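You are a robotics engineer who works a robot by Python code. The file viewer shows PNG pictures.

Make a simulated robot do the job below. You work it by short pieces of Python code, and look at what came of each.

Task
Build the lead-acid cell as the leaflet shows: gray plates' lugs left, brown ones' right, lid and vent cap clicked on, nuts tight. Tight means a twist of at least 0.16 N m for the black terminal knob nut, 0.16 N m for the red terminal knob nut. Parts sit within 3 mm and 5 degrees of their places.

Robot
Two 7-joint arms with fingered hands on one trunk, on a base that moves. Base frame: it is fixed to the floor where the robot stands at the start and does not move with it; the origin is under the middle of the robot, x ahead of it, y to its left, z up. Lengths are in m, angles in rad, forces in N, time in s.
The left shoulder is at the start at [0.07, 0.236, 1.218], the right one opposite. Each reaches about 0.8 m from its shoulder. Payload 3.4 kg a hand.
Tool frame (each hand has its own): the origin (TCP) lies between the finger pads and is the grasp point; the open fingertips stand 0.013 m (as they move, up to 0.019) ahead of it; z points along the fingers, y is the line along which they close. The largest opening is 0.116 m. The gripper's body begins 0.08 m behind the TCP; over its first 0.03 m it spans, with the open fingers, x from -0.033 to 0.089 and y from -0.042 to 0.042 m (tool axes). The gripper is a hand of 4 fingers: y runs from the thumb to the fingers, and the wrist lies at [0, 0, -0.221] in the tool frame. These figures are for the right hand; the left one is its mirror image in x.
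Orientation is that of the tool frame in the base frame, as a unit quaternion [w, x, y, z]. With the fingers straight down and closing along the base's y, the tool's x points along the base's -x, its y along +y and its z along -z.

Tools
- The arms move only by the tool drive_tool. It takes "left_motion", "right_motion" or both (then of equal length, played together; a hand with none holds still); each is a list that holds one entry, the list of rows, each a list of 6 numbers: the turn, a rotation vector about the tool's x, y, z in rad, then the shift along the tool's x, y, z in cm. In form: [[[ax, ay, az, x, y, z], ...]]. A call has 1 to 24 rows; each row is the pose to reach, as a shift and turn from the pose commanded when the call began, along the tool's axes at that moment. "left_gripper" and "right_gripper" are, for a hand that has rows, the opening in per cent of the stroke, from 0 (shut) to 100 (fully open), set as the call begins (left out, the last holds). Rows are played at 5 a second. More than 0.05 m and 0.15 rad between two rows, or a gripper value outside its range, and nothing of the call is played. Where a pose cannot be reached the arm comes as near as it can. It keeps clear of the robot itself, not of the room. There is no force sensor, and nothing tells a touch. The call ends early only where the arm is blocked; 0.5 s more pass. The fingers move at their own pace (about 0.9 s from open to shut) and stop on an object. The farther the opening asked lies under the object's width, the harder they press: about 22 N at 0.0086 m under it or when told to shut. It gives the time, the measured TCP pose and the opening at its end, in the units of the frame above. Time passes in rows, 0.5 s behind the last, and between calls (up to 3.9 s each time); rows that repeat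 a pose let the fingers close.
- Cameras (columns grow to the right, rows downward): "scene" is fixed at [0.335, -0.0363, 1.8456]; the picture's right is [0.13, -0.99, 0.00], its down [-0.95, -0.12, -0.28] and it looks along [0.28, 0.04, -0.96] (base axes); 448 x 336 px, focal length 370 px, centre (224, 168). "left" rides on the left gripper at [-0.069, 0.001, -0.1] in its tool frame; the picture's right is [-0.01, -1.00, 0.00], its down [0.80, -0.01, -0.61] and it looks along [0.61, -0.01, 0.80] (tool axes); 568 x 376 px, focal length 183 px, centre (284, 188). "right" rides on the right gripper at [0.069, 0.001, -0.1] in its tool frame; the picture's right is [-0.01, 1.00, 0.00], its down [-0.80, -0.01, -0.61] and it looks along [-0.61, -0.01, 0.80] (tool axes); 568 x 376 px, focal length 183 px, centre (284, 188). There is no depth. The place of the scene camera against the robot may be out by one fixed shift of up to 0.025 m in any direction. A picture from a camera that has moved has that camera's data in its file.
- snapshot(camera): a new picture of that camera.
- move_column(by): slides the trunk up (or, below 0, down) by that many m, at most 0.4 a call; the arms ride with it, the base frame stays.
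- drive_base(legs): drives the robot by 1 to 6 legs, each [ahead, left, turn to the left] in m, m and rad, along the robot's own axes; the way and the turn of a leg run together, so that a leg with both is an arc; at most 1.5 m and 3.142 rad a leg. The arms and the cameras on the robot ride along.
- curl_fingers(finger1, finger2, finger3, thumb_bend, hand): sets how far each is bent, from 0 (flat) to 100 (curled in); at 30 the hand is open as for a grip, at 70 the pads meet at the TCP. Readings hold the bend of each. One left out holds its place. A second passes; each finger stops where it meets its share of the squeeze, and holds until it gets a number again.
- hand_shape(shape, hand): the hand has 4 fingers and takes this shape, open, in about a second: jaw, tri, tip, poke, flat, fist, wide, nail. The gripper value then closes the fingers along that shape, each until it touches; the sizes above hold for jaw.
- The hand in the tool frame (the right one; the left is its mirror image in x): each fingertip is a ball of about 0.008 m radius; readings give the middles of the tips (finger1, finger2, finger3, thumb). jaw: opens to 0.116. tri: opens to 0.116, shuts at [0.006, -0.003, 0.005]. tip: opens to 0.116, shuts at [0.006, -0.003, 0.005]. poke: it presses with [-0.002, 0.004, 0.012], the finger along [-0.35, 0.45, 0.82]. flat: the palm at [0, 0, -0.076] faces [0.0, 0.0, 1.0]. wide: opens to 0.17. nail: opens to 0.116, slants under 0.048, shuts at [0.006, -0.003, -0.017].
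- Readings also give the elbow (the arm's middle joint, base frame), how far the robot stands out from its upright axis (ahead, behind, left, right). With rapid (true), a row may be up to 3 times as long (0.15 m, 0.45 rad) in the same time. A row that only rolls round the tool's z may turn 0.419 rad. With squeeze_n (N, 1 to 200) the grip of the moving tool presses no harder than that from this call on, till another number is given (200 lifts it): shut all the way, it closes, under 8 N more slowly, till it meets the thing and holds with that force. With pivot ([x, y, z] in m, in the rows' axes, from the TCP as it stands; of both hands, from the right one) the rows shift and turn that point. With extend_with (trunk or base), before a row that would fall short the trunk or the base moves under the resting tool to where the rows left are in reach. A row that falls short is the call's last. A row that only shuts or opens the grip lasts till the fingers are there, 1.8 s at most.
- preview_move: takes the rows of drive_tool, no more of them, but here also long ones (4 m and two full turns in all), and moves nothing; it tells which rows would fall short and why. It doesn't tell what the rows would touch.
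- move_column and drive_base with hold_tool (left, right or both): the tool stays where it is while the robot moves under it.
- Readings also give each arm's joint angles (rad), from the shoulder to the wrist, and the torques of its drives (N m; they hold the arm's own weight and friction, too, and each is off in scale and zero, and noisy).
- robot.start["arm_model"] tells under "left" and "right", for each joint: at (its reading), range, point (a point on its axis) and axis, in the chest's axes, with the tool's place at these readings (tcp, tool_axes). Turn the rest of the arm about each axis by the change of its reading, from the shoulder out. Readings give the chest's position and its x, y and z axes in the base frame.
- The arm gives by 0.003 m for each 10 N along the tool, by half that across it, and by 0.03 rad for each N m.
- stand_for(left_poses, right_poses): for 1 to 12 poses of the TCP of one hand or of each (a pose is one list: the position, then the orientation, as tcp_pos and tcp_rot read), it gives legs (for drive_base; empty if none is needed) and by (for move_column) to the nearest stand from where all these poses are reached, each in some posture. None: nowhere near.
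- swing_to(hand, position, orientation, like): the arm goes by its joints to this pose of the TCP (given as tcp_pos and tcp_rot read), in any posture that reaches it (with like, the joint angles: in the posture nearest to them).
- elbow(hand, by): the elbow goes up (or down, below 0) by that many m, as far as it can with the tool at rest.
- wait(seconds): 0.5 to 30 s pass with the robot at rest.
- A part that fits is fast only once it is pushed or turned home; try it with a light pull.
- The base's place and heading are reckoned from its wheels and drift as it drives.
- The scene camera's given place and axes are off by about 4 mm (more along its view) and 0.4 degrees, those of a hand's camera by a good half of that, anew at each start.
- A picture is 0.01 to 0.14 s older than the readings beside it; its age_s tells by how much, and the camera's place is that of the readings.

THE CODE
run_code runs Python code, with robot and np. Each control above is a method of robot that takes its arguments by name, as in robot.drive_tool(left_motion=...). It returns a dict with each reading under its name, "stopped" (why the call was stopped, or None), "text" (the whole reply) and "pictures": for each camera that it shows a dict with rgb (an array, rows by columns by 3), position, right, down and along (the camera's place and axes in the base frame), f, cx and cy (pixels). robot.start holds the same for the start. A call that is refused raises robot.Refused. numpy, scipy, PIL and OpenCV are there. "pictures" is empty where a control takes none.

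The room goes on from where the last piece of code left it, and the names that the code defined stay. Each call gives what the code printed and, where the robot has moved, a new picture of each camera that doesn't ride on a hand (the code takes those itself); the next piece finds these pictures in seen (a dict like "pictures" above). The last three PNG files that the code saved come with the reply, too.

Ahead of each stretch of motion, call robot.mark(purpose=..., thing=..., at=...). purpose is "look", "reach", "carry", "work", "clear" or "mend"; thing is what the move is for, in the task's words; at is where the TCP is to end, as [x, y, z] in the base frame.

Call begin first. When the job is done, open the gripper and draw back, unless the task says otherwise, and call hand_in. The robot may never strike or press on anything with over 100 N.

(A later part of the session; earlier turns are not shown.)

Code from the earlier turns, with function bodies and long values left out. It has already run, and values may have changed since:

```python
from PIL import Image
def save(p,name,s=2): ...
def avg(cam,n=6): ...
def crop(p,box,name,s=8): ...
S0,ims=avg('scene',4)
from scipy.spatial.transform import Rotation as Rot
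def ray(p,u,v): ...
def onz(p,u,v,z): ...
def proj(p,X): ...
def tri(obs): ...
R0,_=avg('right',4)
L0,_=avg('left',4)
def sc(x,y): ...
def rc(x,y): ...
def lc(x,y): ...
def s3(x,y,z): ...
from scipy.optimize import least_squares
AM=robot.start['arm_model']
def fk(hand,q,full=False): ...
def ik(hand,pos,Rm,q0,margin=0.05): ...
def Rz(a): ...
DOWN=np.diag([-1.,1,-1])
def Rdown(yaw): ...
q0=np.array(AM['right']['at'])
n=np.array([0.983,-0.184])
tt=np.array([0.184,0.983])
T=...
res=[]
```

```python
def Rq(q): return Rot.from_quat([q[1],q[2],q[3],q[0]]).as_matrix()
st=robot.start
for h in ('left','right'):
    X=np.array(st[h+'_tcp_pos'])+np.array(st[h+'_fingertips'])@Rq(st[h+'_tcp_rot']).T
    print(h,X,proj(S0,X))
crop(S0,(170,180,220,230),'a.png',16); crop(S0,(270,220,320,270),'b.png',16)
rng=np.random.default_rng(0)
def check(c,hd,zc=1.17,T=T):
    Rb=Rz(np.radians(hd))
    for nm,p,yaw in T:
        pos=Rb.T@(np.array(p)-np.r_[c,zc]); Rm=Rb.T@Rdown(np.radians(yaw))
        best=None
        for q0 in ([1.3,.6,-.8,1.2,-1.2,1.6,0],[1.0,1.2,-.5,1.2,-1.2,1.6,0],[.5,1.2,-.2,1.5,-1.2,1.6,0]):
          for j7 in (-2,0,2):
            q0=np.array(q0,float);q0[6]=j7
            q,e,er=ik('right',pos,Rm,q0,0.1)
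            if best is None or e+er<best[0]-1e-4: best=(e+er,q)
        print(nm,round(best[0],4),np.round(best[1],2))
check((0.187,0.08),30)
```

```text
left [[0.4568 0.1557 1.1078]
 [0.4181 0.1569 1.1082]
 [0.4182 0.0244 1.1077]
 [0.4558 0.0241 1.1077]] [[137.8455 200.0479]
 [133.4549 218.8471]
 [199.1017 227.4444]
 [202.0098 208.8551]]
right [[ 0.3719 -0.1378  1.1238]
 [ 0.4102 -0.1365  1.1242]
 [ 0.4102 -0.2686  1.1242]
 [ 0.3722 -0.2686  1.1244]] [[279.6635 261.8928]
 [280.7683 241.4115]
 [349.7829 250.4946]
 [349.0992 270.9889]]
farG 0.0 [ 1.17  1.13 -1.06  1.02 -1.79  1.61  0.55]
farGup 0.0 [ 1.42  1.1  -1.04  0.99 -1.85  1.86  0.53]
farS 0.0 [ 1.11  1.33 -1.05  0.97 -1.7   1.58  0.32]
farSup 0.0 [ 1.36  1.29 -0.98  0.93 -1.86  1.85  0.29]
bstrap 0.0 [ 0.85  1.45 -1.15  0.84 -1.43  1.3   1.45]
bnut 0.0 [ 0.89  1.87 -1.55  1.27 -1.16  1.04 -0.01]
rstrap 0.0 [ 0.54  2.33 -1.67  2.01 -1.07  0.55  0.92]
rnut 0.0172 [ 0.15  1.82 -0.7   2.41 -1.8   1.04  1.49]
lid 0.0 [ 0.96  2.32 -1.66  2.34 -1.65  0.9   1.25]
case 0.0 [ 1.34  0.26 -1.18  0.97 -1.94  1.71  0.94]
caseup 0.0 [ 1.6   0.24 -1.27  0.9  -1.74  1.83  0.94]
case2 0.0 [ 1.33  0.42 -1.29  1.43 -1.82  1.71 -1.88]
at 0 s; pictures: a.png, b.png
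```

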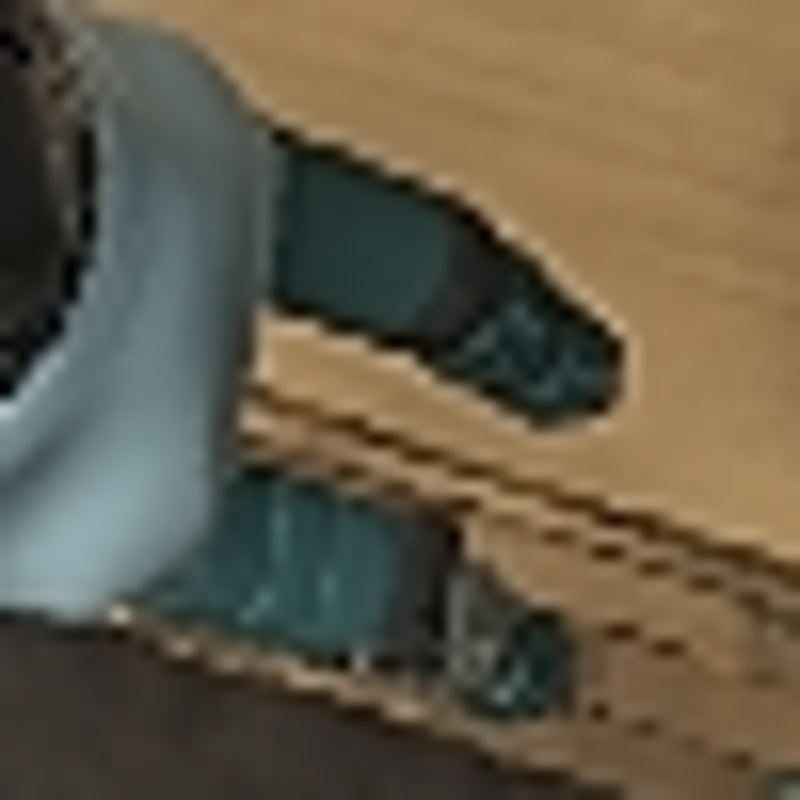

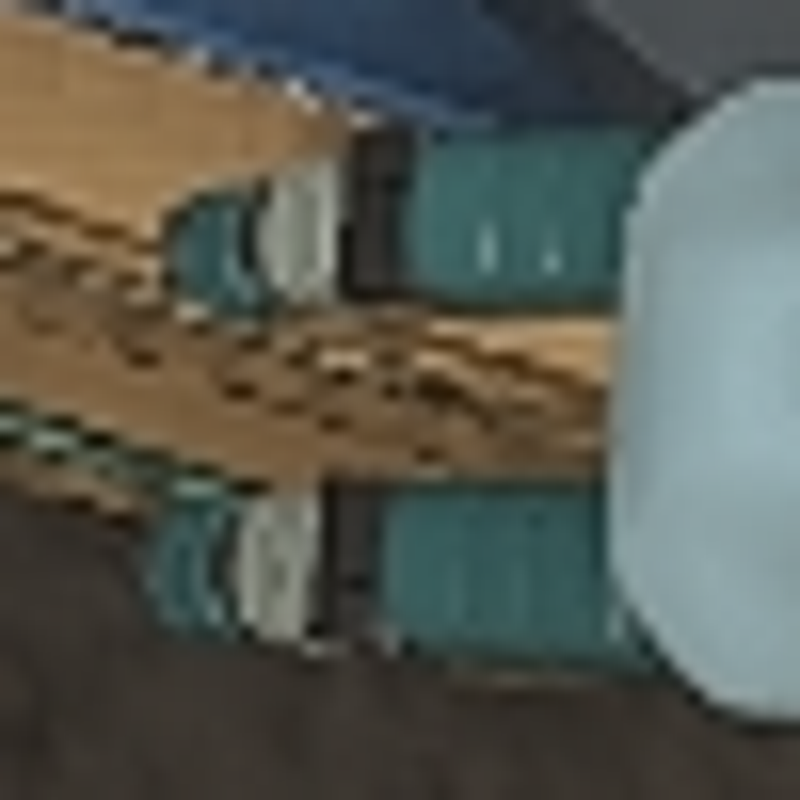

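```python
th=np.radians(28); D=np.array([0.186,0.085])
V=np.array([[np.sin(th)/th,-(1-np.cos(th))/th],[(1-np.cos(th))/th,np.sin(th)/th]])
a=np.linalg.solve(V,D); print(a)
robot.mark(purpose="reach",thing="the tray of parts and the cell case",at=[0.627,0.089,1.129])
r=robot.drive_base(legs=[[float(a[0]),float(a[1]),float(th)]])
print(r['text'])
R1,_=avg('right',3);L1,_=avg('left',3);S1,_=avg('scene',3)
save(R1,'a.png',2.5);save(L1,'b.png',2.5);save(S1,'c.png',3)
print({k:v for k,v in S1.items() if k!='rgb'})
```

```text
[0.2031 0.0379]
time_s: 2.6
left_tcp_pos: [0.5283, 0.378, 1.1137]
left_tcp_rot: [-0.001, -0.251, 0.968, 0.0]
left_finger_gap: 0.1163
left_shape: jaw
left_bend: [30.0, 30.0, 30.0, 30.0]
left_fingertips: [[-0.0194, 0.0653, 0.0049], [0.0193, 0.0665, 0.0045], [0.0192, -0.066, 0.005], [-0.0184, -0.0663, 0.005]]
left_joint angles: [1.719, 0.569, -1.381, 1.775, -1.389, 1.808, -0.33]
left_joint torques: [11.44, -0.71, 5.86, -1.67, -0.01, -0.06, -0.01]
left_elbow: [0.2892, 0.5522, 1.2614]
right_tcp_pos: [0.6288, 0.0979, 1.1297]
right_tcp_rot: [0.001, -0.25, 0.968, 0.001]
right_finger_gap: 0.116
right_shape: jaw
right_bend: [30.0, 30.0, 30.0, 30.0]
right_fingertips: [[0.0195, 0.0653, 0.0053], [-0.0188, 0.0666, 0.0049], [-0.0188, -0.0655, 0.0049], [0.0192, -0.0655, 0.0047]]
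right_joint angles: [1.485, 0.932, -1.028, 2.065, -1.381, 2.011, 2.731]
right_joint torques: [11.91, 0.51, 5.23, -1.11, -0.11, 0.11, -0.03]
right_elbow: [0.6244, -0.1758, 1.2177]
trunk travel left (down, up): [-0.725, 0.215]
robot x, y, heading: [0.1906, 0.0818, 0.506]
stands out: [0.532, 0.263, 0.424, 0.514]
chest position: [0.1908, 0.0888, 1.2187]
chest axes: [[0.8749, 0.4842, -0.0023], [-0.4842, 0.875, 0.0007], [0.0023, 0.0005, 1.0]]
{'position': array([ 0.3351, -0.0363,  1.8456]), 'right': array([ 0.1292, -0.9916,  0.    ]), 'down': array([-0.9527, -0.1241, -0.2776]), 'along': array([ 0.2752,  0.0359, -0.9607]), 'f': 369.6, 'cx': 224.0, 'cy': 168.0, 'age_s': 0.087}
at 3 s; pictures: scene, a.png, b.png, c.png
```

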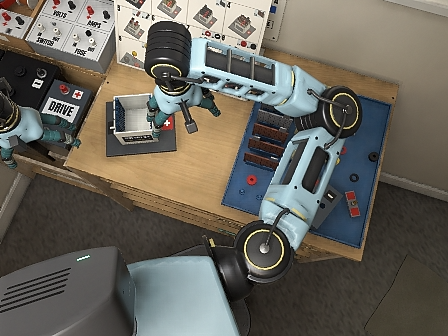

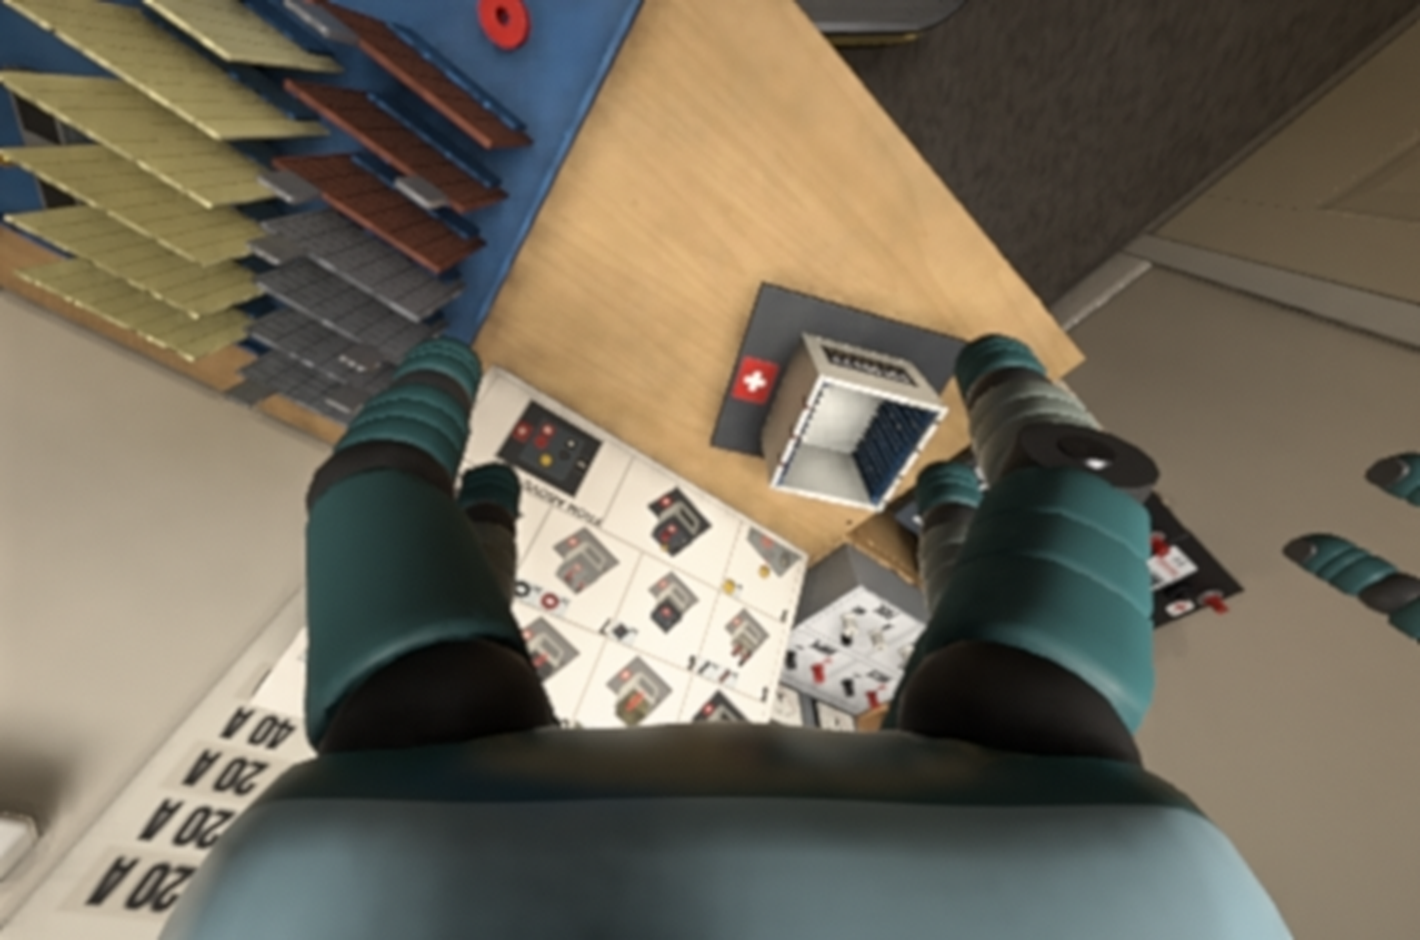

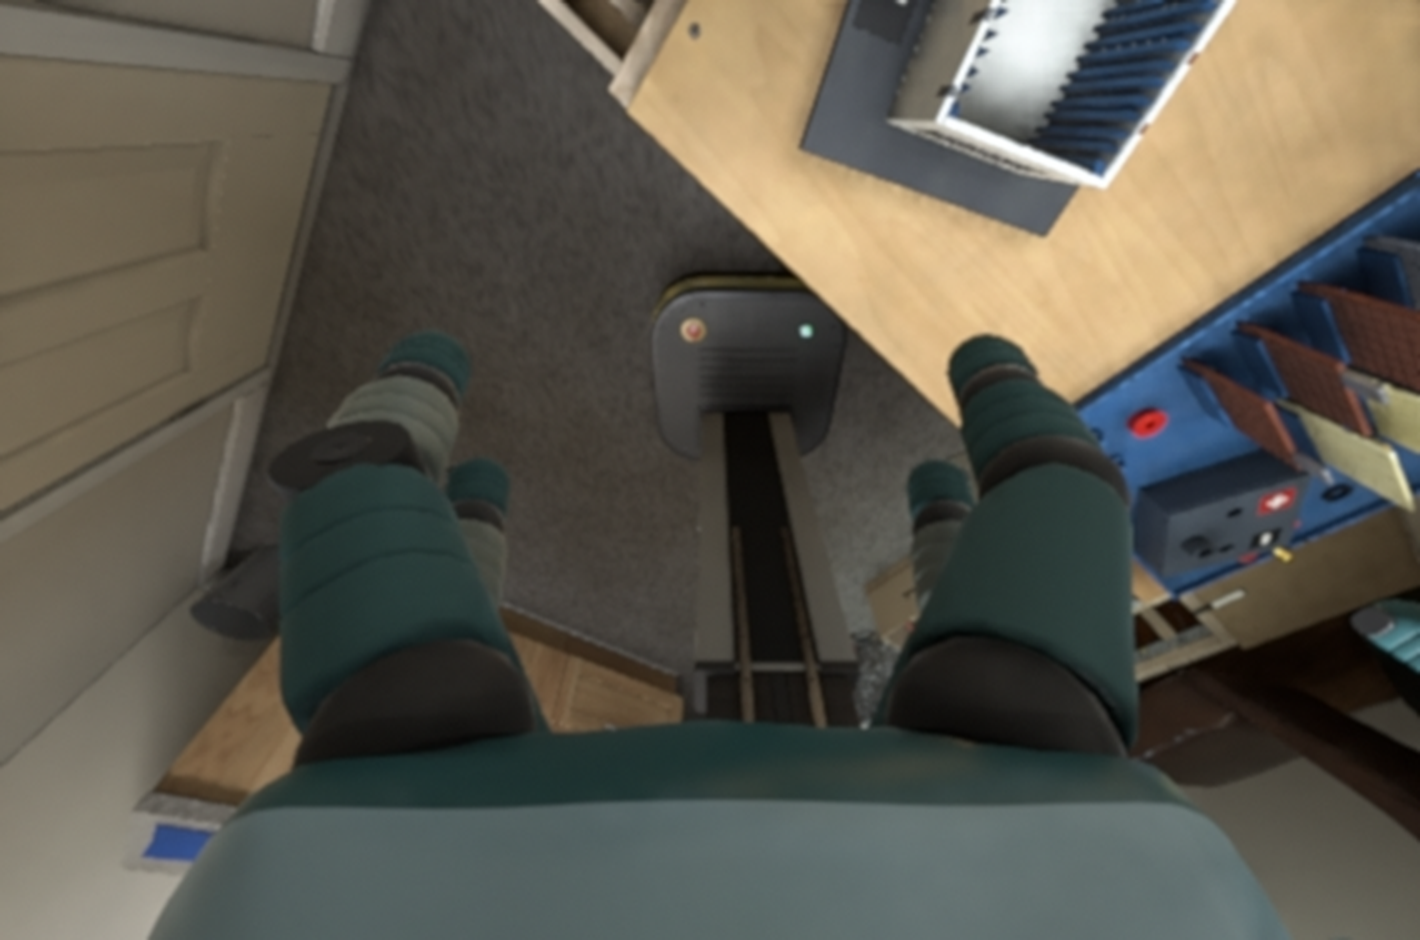

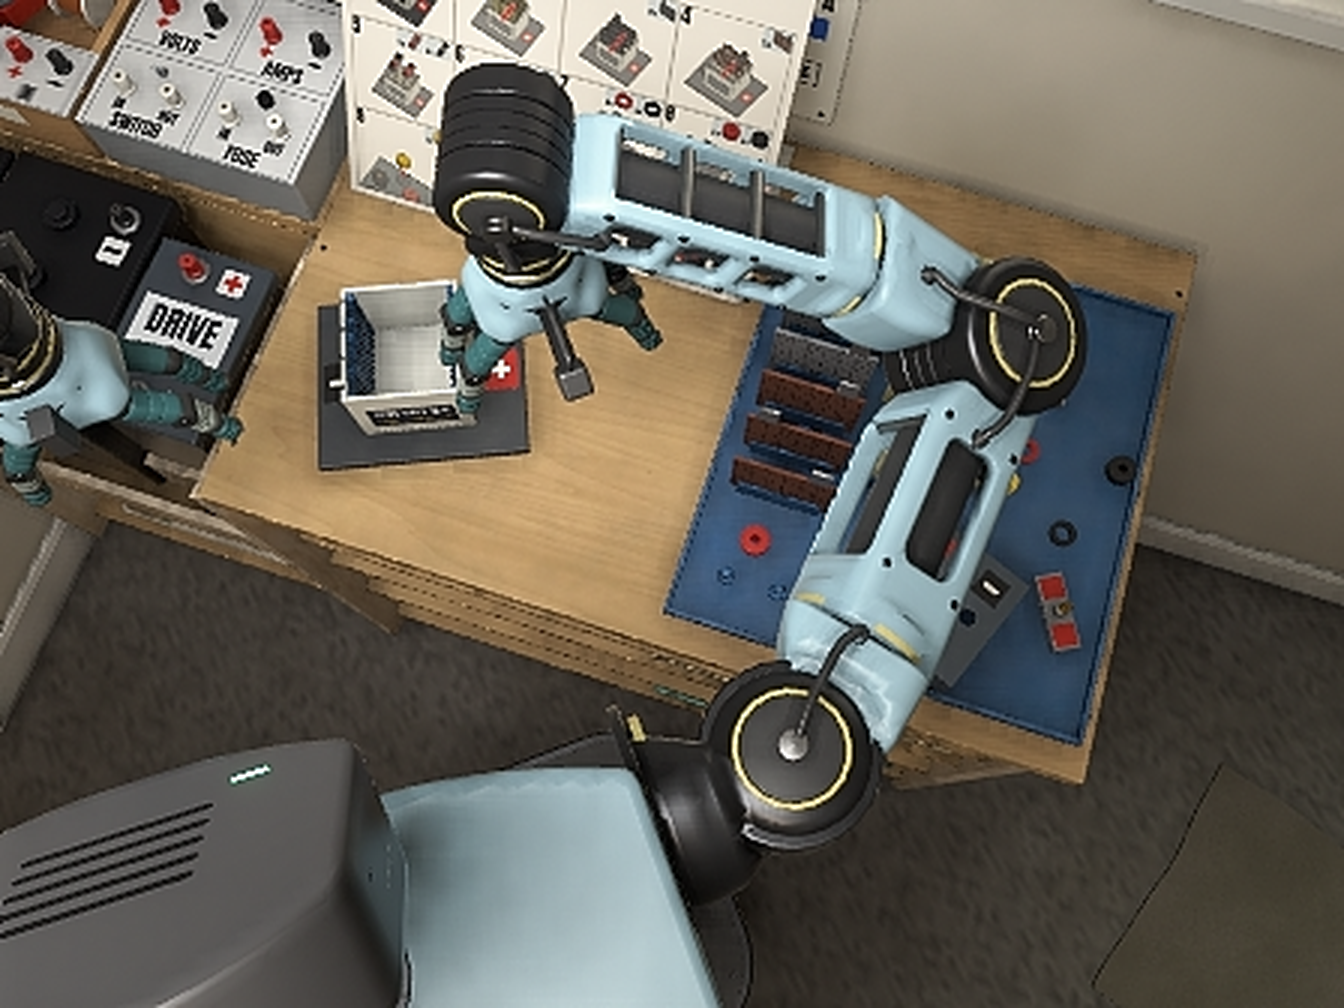

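```python
S1['position']=np.array(S1['position'])+[-0.012,0.005,0]; S0['position']=np.array(S1['position'])
def r1(x,y): return (R1,x/2.5,y/2.5)
def sa(x,y): return (S0,105+x/8,y/8)
print('BL',tri([r1(808,555),sa(100,503)]))
print('BR',tri([r1(495,367),sa(1137,808)]))
print('yellow9',tri([r1(730,587),sa(335,368)]))
print('redring',tri([r1(549,601),sa(822,268)]))
print('5',tri([r1(765,694),sa(110,65)]))
print('plus2',tri([r1(628,674),sa(566,99)]))
print('plus',tri([r1(755,381),(S0,90+848/11,80+472/11)]))
crop(R1,(270,100,400,220),'a.png',10)
crop(L1,(310,0,510,110),'b.png',7)
crop(R1,(0,0,230,180),'c.png',6)
```

```text
BL (array([0.8994, 0.3803, 0.8355]), [array([-1.9,  1.2]), array([-1.3,  1.8])])
BR (array([ 0.8592, -0.0352,  0.7767]), [array([-0. , -0.3]), array([-0.1, -0.2])])
yellow9 (array([0.9345, 0.2838, 0.8946]), [array([-2.1,  0.5]), array([-1.8,  1.1])])
redring (array([0.9588, 0.101 , 0.9593]), [array([-1.5, -0.6]), array([-1.3, -0.3])])
5 (array([0.9921, 0.3587, 0.9746]), [array([-2.3,  0.6]), array([-2. ,  1.3])])
plus2 (array([0.9865, 0.1945, 0.9943]), [array([-2.7, -0.3]), array([-2.4,  0.3])])
plus (array([0.6978, 0.1753, 0.9021]), [array([-0.6,  1.6]), array([0. , 1.2])])
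at 3 s; pictures: a.png, b.png, c.png
```

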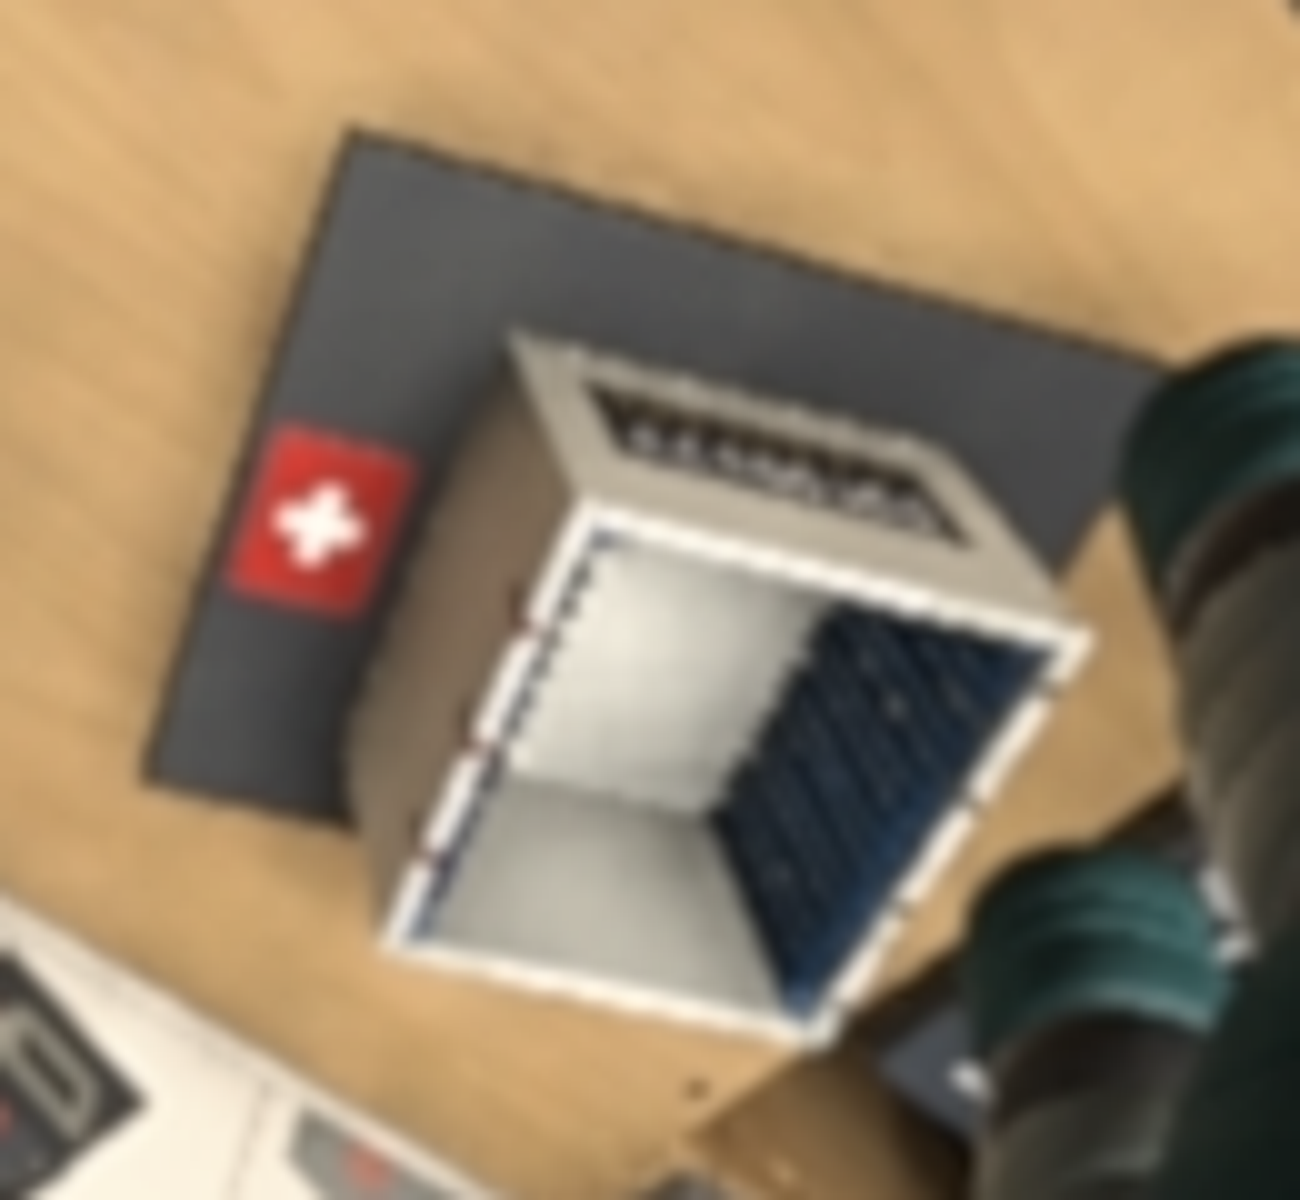

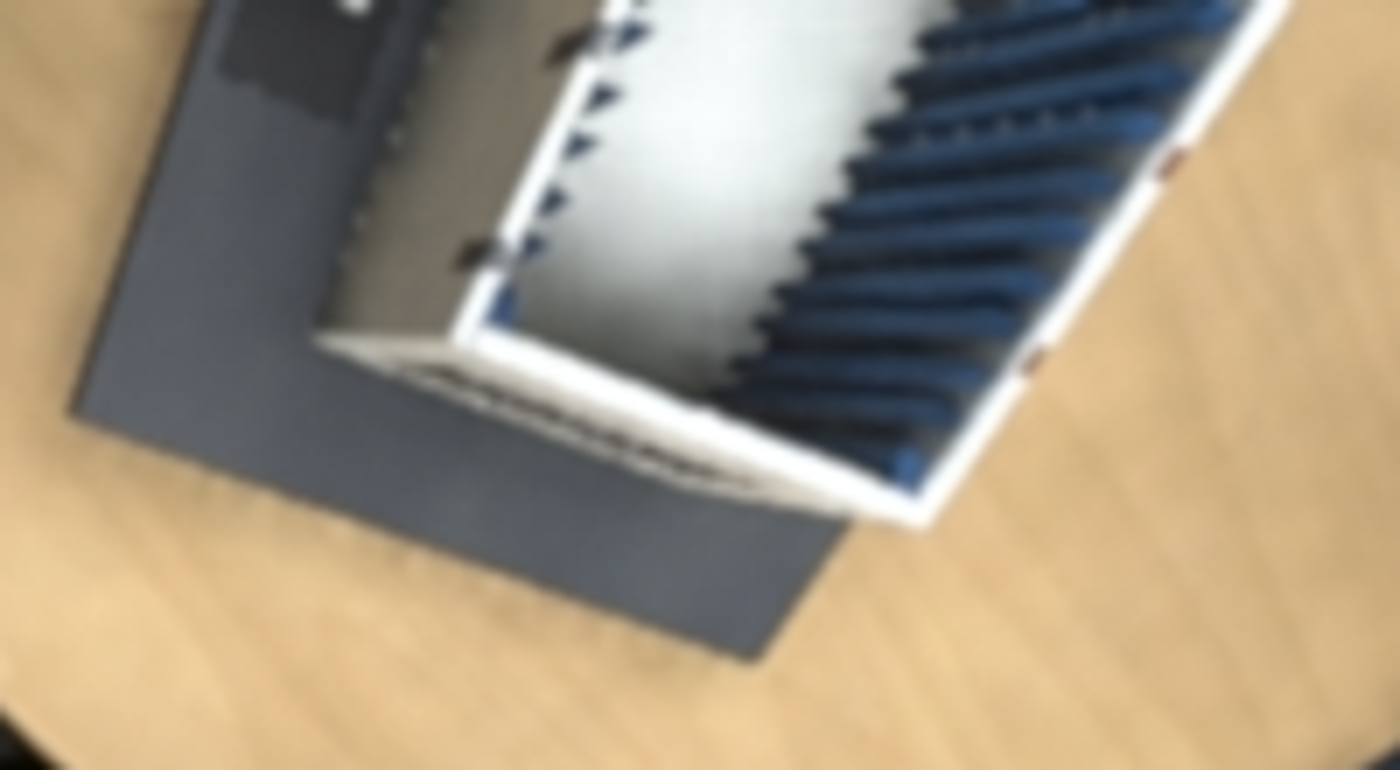

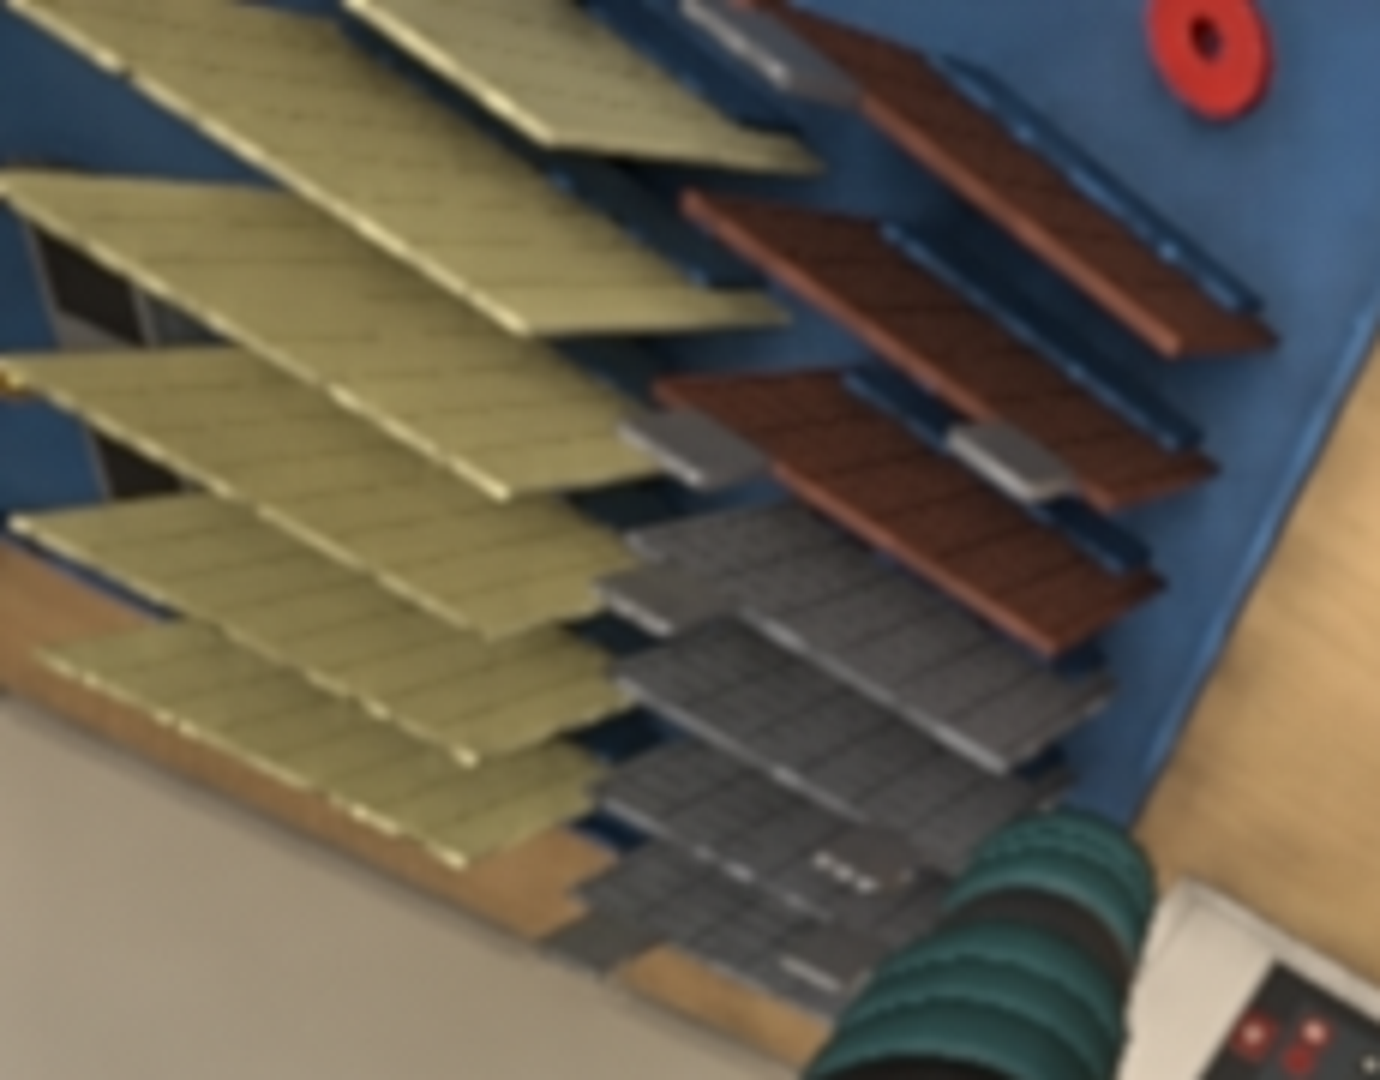

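```python
from scipy.spatial.transform import Slerp
LAST=r
def meas(h,r=None):
    r=r or LAST
    return np.array(r[h+'_tcp_pos'],float),Rq(r[h+'_tcp_rot'])
CMD={h:meas(h) for h in ('left','right')}
def rv(R): return Rot.from_matrix(R).as_rotvec()
def ex(v): return Rot.from_rotvec(v).as_matrix()
def plan(start,wps,v=0.04,w=0.13,blend=0.03,ease=True,nmin=1):
    """smooth path from start through wps [(pos,R[,speed])]; corners rounded; returns poses at 5 Hz"""
    P=[np.array(start[0])];Rs=[start[1]];sp=[v]
    for wp in wps:
        p1=np.array(wp[0],float);R1_=wp[1]; vv=wp[2] if len(wp)>2 else v
        p0=P[-1];R0_=Rs[-1];dv=rv(R0_.T@R1_)
        k=max(2,int(max(np.linalg.norm(p1-p0)/0.001,np.linalg.norm(dv)/0.004)))
        for i in range(1,k+1):
            P.append(p0+(p1-p0)*i/k);Rs.append(R0_@ex(dv*i/k));sp.append(vv)
    P=np.array(P);Q=Rot.from_matrix(np.array(Rs)).as_quat();sp=np.array(sp);sp[0]=sp[1]
    for i in range(1,len(Q)):
        if Q[i]@Q[i-1]<0:Q[i]*=-1
    m=min(int(blend/0.001),len(P)//2-1)
    if m>0 and len(wps)>1:
        def sm(A):
            B=np.r_[2*A[0]-A[m:0:-1],A,2*A[-1]-A[-2:-m-2:-1]]
            ker=np.ones(2*m+1)/(2*m+1)
            return np.stack([np.convolve(B[:,j],ker,'valid') for j in range(A.shape[1])],1)
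        P=sm(P);Q=sm(Q);Q/=np.linalg.norm(Q,axis=1)[:,None]
    RR=Rot.from_quat(Q)
    ds=np.maximum(np.linalg.norm(np.diff(P,axis=0),axis=1)/sp[1:],(RR[:-1].inv()*RR[1:]).magnitude()/w)+1e-9
    s=np.r_[0,np.cumsum(ds)];Tn=s[-1]
    ta=min(2.0,Tn) if ease else 0
    N=max(nmin,int(np.ceil(Tn+ta)));t=np.arange(1,N+1)/N*(Tn+ta)
    if ease: ss=np.where(t<ta,t**2/(2*ta),np.where(t>Tn,Tn-(Tn+ta-t)**2/(2*ta),t-ta/2))
    else: ss=t
    ss=np.clip(ss,0,Tn)
    sl=Slerp(s,RR)
    return [(np.array([np.interp(x,s,P[:,j]) for j in range(3)]),sl([x]).as_matrix()[0]) for x in ss]
def torows(c,poses):
    return [[float(x) for x in np.r_[rv(c[1].T@R),100*c[1].T@(p-c[0])]] for p,R in poses]
def brief(h='right'):
    p,R=meas(h);c=CMD[h]
    print(h,'t',LAST['time_s'],'pos',p,'err mm',np.round((p-c[0])*1000,1),'rot err deg',np.round(np.degrees(rv(R@c[1].T)),2),'gap',LAST[h+'_finger_gap'],'q',LAST[h+'_joint angles'],'chestz',LAST['chest position'][2],'stopped',LAST['stopped'])
def play(h,poses,grip=None,quiet=False,**kw):
    global LAST
    nch=int(np.ceil(len(poses)/24));sz=int(np.ceil(len(poses)/nch))
    for i in range(0,len(poses),sz):
        ch=poses[i:i+sz]
        a={h+'_motion':[torows(CMD[h],ch)]}
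        if grip is not None and i==0:a[h+'_gripper']=float(grip)
        LAST=robot.drive_tool(**a,**kw)
        CMD[h]=(ch[-1][0].copy(),ch[-1][1].copy())
        if LAST['stopped']:
            print('STOPPED',LAST['text']);return False
    if not quiet:brief(h)
    return True
def go(h,wps,grip=None,v=0.04,w=0.13,blend=0.03,ease=True,nmin=1,quiet=False,**kw):
    return play(h,plan(CMD[h],wps,v,w,blend,ease,nmin),grip,quiet,**kw)
def prev(h,wps,**k):
    poses=plan(CMD[h],wps,**k)
    if len(poses)>24: poses=[poses[i] for i in np.linspace(0,len(poses)-1,24).astype(int)]
    print(len(poses),robot.preview_move(**{h+'_motion':[torows(CMD[h],poses)]})['text'])
def mark(purpose,thing,at): robot.mark(purpose=purpose,thing=thing,at=[round(float(x),4) for x in at])
def Ry(a): return Rot.from_euler('y',a).as_matrix()
def Rx(a): return Rot.from_euler('x',a).as_matrix()
rad=np.radians
Rl=Rz(rad(-8))@Ry(rad(-50))@DOWN
print(Rl)
camp=np.array([0.83,0.175,1.125]); pl=camp-Rl@[0.069,0,-0.1];print(pl)
prev('right',[(pl,Rl)])
```

```text
[[-0.6365  0.1392  0.7586]
 [ 0.0895  0.9903 -0.1066]
 [-0.766   0.     -0.6428]]
[0.9498 0.1582 1.1136]
11 every row is in reach
right fingertips at the last pose, as now bent (base frame): [[0.95, 0.225, 1.095], [0.974, 0.222, 1.124], [0.956, 0.091, 1.125], [0.931, 0.095, 1.096]]
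at 3 s; pictures: scene
```

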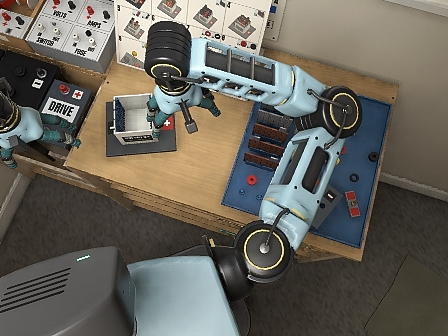

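```python
mark('look','the leaflet',pl)
go('right',[(pl,Rl)])
R2,_=avg('right',4)
a=np.clip(R2['rgb'],0,255).astype(np.uint8)[::-1,::-1]
Image.fromarray(a).resize((1420,940),Image.BICUBIC).save('a.png')
```

```text
right t 5.7 pos [0.9509 0.1589 1.1119] err mm [ 1.1  0.7 -1.7] rot err deg [-0.26  0.07  0.15] gap 0.116 q [1.597, 0.621, -1.487, 1.306, -2.424, 1.454, 2.904] chestz 1.216 stopped None
at 6 s; pictures: scene, a.png
```

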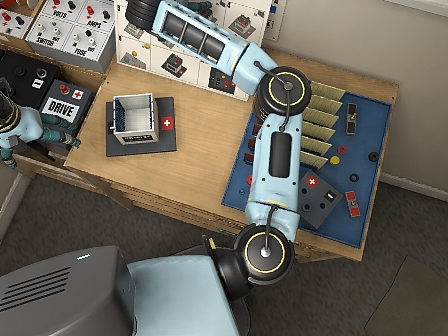

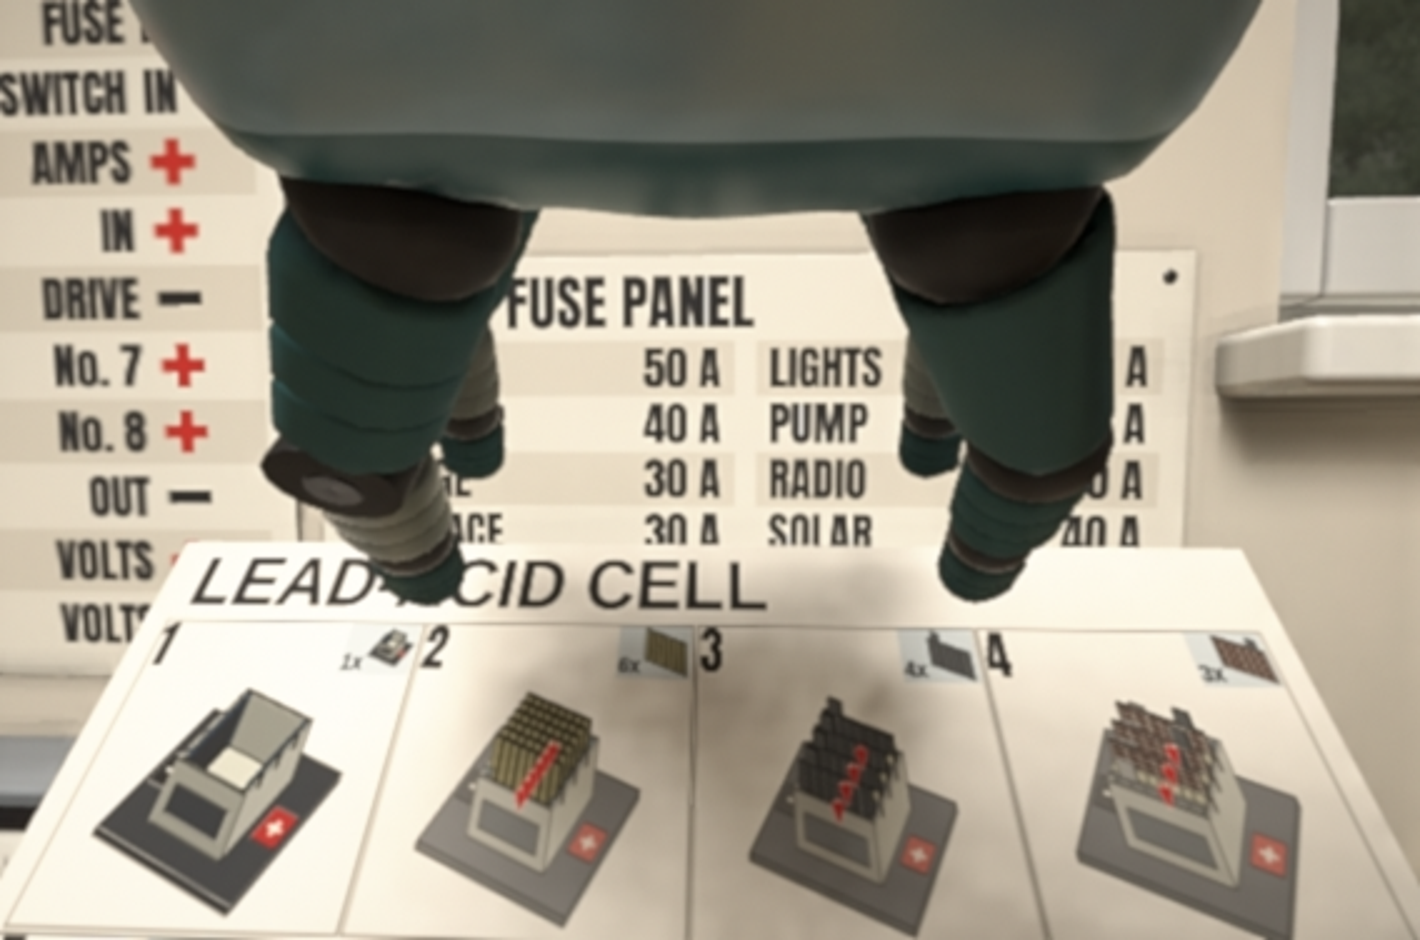

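```python
im=Image.fromarray(a)
im.crop((20,240,290,376)).resize((1620,816),Image.BICUBIC).save('a.png')
im.crop((280,240,550,376)).resize((1620,816),Image.BICUBIC).save('b.png')
S2,_=avg('scene',4);S2['position']=np.array(S0['position'])
crop(S2,(290,150,380,230),'c.png',12)
```

```text
at 6 s; pictures: a.png, b.png, c.png
```

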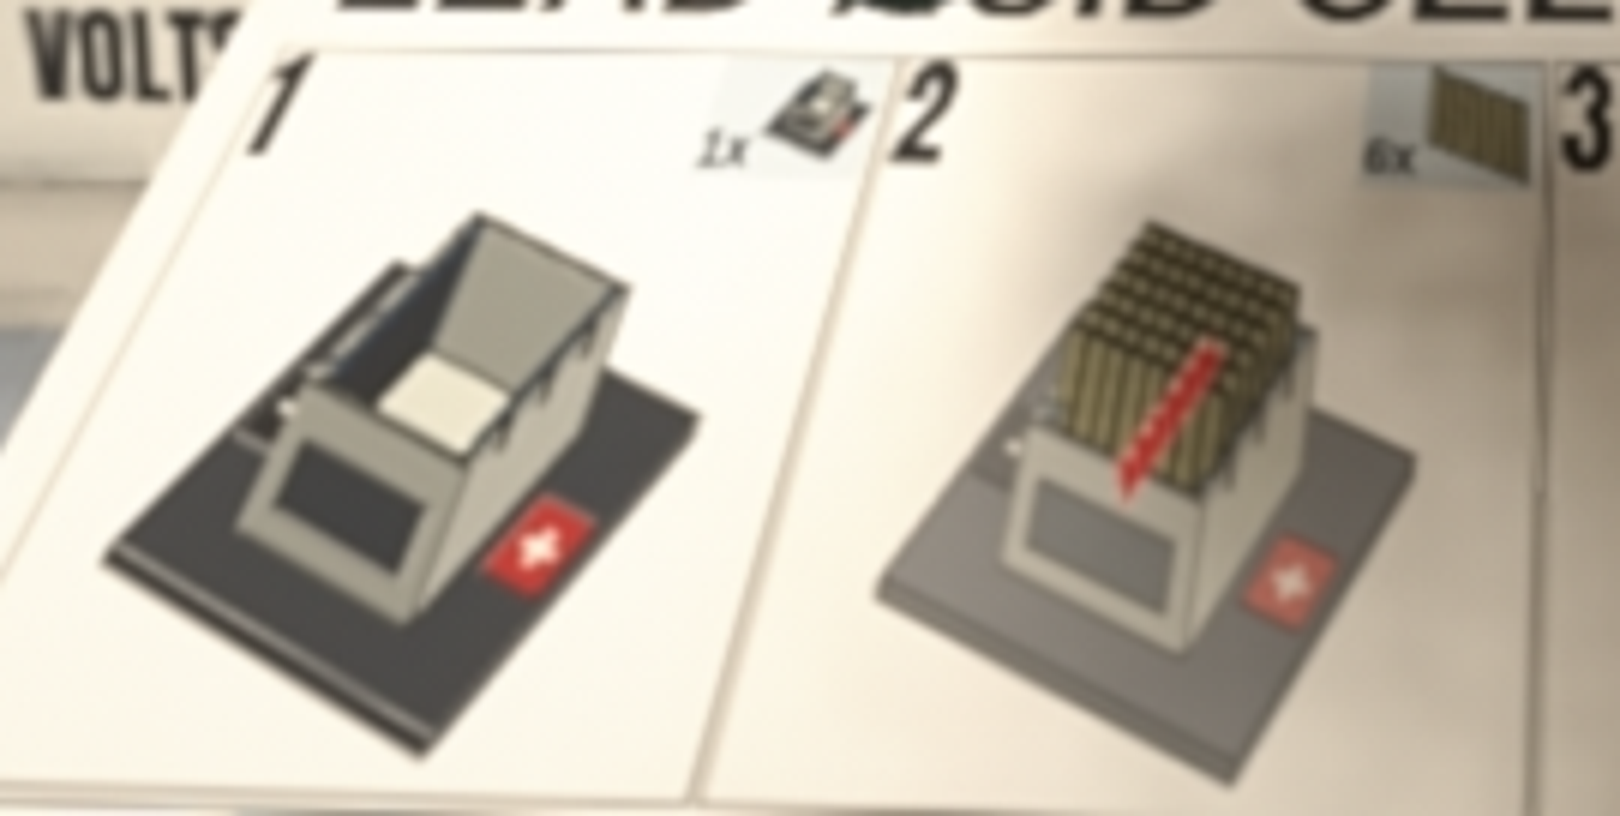

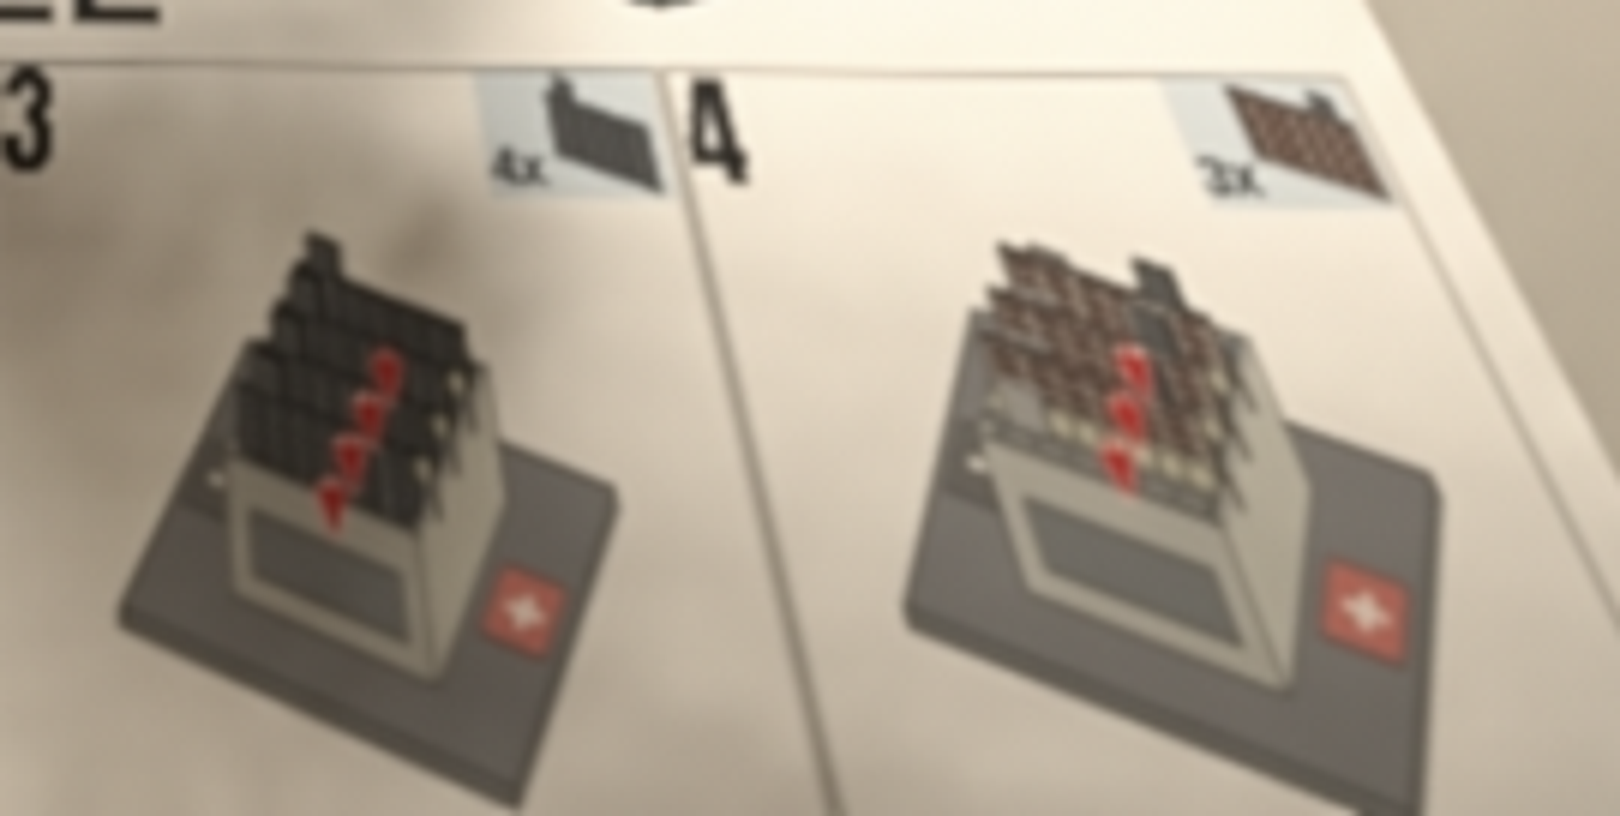

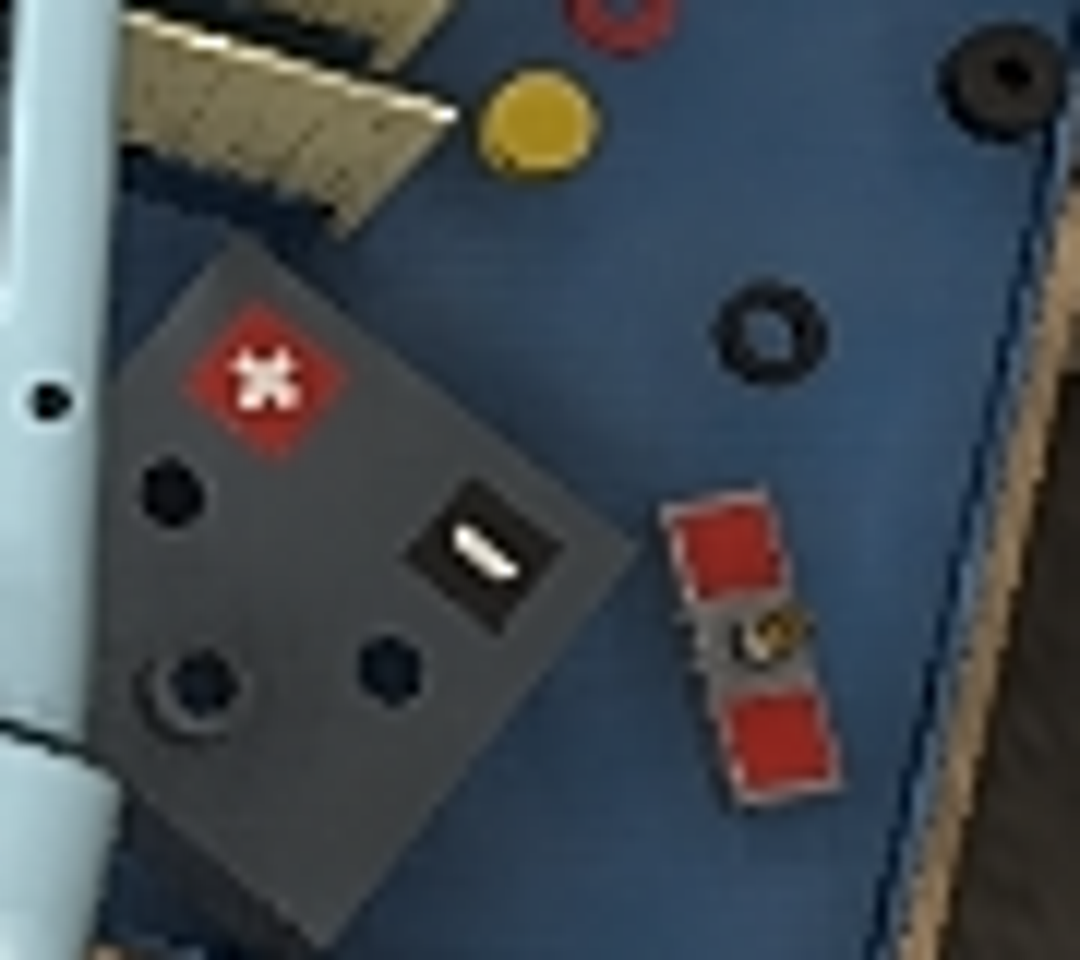

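```python
def sb(x,y): return (S0,90+x/11,80+y/11)
print('FR',tri([(R1,328.2,149),(L1,442.6,75.7)]),tri([(R1,328.2,149),(L1,442.6,75.7),sb(706,556)]))
print('FL',tri([(R1,379.5,163.2),(L1,374.3,49)]),tri([(R1,379.5,163.2),(L1,374.3,49),sb(262,592)]))
print('baseFR',tri([(R1,270+35,100+12.5),(L1,310+757/7,663/7)]))
for z in (.91,.92): print([onz(R1,u,v,z) for u,v in [(328.2,149),(379.5,163.2),(352.5,205),(308,194.7)]])
def r0(x,y): return (R0,190+x/7,100+y/7)
def r1c(x,y): return (R1,x/6,y/6)
print('sep1 L',tri([r0(777,848),r1c(550,142)]),tri([r0(777,848),r1c(550,142),sc(540,652)]))
print('sep2 L',tri([r0(752,925),r1c(528,332)]))
print('sep3 L',tri([r0(727,995),r1c(508,496)]))
print('sep3 R',tri([r0(478,962),r1c(0,180)]))
print('sep6 L',tri([r0(665,1162),r1c(467,866)]))
print('sep6 R',tri([r0(455,1138),r1c(33,653)]))
print('br1 L',tri([r0(1126,778),r1c(1178,352)]))
print('br2 L',tri([r0(1080,857),r1c(1110,505)]))
print('br2 R',tri([r0(820,830),r1c(685,198)]))
print('br3 L',tri([r0(1035,932),r1c(1055,652)]))
print('nut',tri([r0(1021,538),r1c(1207,37)]),tri([r0(1021,538),r1c(1207,37),(L1,1149/2.5,422/2.5)]))
```

```text
FR (array([0.664 , 0.2079, 0.9192]), [array([-1.4,  2.3]), array([-3.8,  3.2])]) (array([0.6657, 0.2059, 0.9182]), [array([-2.9,  2.4]), array([-2.3,  2.7]), array([-1.2,  0.9])])
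FL (array([0.6394, 0.3115, 0.9211]), [array([-1.4,  1.7]), array([-2.6,  3.3])]) (array([0.641 , 0.31  , 0.9211]), [array([-2.5,  2.1]), array([-0.8,  2.7]), array([-1.1,  1. ])])
baseFR (array([0.6468, 0.1559, 0.829 ]), [array([-1.3,  2.3]), array([-2.7,  2.4])])
[array([0.6617, 0.2115, 0.91  ]), array([0.6378, 0.3197, 0.91  ]), array([0.7501, 0.3486, 0.91  ]), array([0.7736, 0.239 , 0.91  ])]
[array([0.6588, 0.207 , 0.92  ]), array([0.6356, 0.3118, 0.92  ]), array([0.7444, 0.3397, 0.92  ]), array([0.7672, 0.2336, 0.92  ])]
sep1 L (array([ 0.6638, -0.161 ,  0.9177]), [array([ 0.1, -0.2]), array([-0.5,  0.1])]) (array([ 0.6655, -0.1642,  0.9164]), [array([-1.3, -0.1]), array([-2.4,  0.2]), array([-1.9,  0.4])])
sep2 L (array([ 0.7049, -0.1682,  0.918 ]), [array([ 0.2, -0.3]), array([-0.7,  0.2])])
sep3 L (array([ 0.747 , -0.1764,  0.9176]), [array([ 0.2, -0.4]), array([-1. ,  0.3])])
sep3 R (array([ 0.7315, -0.2732,  0.9121]), [array([ 0.4, -0.7]), array([-2.1,  0.3])])
sep6 L (array([ 0.8742, -0.2012,  0.9138]), [array([ 0.3, -0.7]), array([-1.3,  0.6])])
sep6 R (array([ 0.8543, -0.2953,  0.9143]), [array([ 0.1, -0.3]), array([-0.7,  0.2])])
br1 L (array([ 0.6398, -0.0395,  0.9081]), [array([ 0.3, -0.3]), array([-0.6,  0.3])])
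br2 L (array([ 0.6808, -0.0477,  0.9075]), [array([ 0.2, -0.2]), array([-0.5,  0.2])])
br2 R (array([ 0.6646, -0.144 ,  0.9072]), [array([ 0.4, -0.6]), array([-1.4,  0.4])])
br3 L (array([ 0.7268, -0.0556,  0.9045]), [array([ 0.2, -0.3]), array([-0.6,  0.3])])
nut (array([ 0.5846, -0.0696,  0.8401]), [array([ 0.3, -0.3]), array([-0.6,  0.2])]) (array([ 0.5893, -0.0694,  0.8351]), [array([-0.4,  0.2]), array([0. , 4.7]), array([-2.3,  1.9])])
at 6 s; pictures: none, as the robot has not moved
```

```python
Rc=Rdown(rad(103.5))
pc=np.array([0.706,0.262,0.975])
wps=[(np.array([0.80,0.21,1.07]),Rl@ex(rv(Rl.T@Rc)*0.55)),(pc,Rc)]
prev('right',wps)
mark('look','the slots of the cell case',pc)
go('right',wps)
R3,_=avg('right',5);L3,_=avg('left',5);S3,_=avg('scene',3)
save(R3,'a.png',2.5);crop(R3,(190,40,380,230),'b.png',7);save(L3,'c.png',2.5)
```

```text
18 every row is in reach
right fingertips at the last pose, as now bent (base frame): [[0.645, 0.229, 0.97], [0.636, 0.266, 0.97], [0.765, 0.296, 0.97], [0.774, 0.259, 0.97]]
right t 9.8 pos [0.7041 0.2622 0.9733] err mm [-1.9  0.2 -1.7] rot err deg [-0.2  0.3 -0.1] gap 0.116 q [1.496, 0.428, -1.522, 1.363, -1.641, 1.576, 1.204] chestz 1.2164 stopped None
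at 10 s; pictures: scene, a.png, b.png, c.png
```

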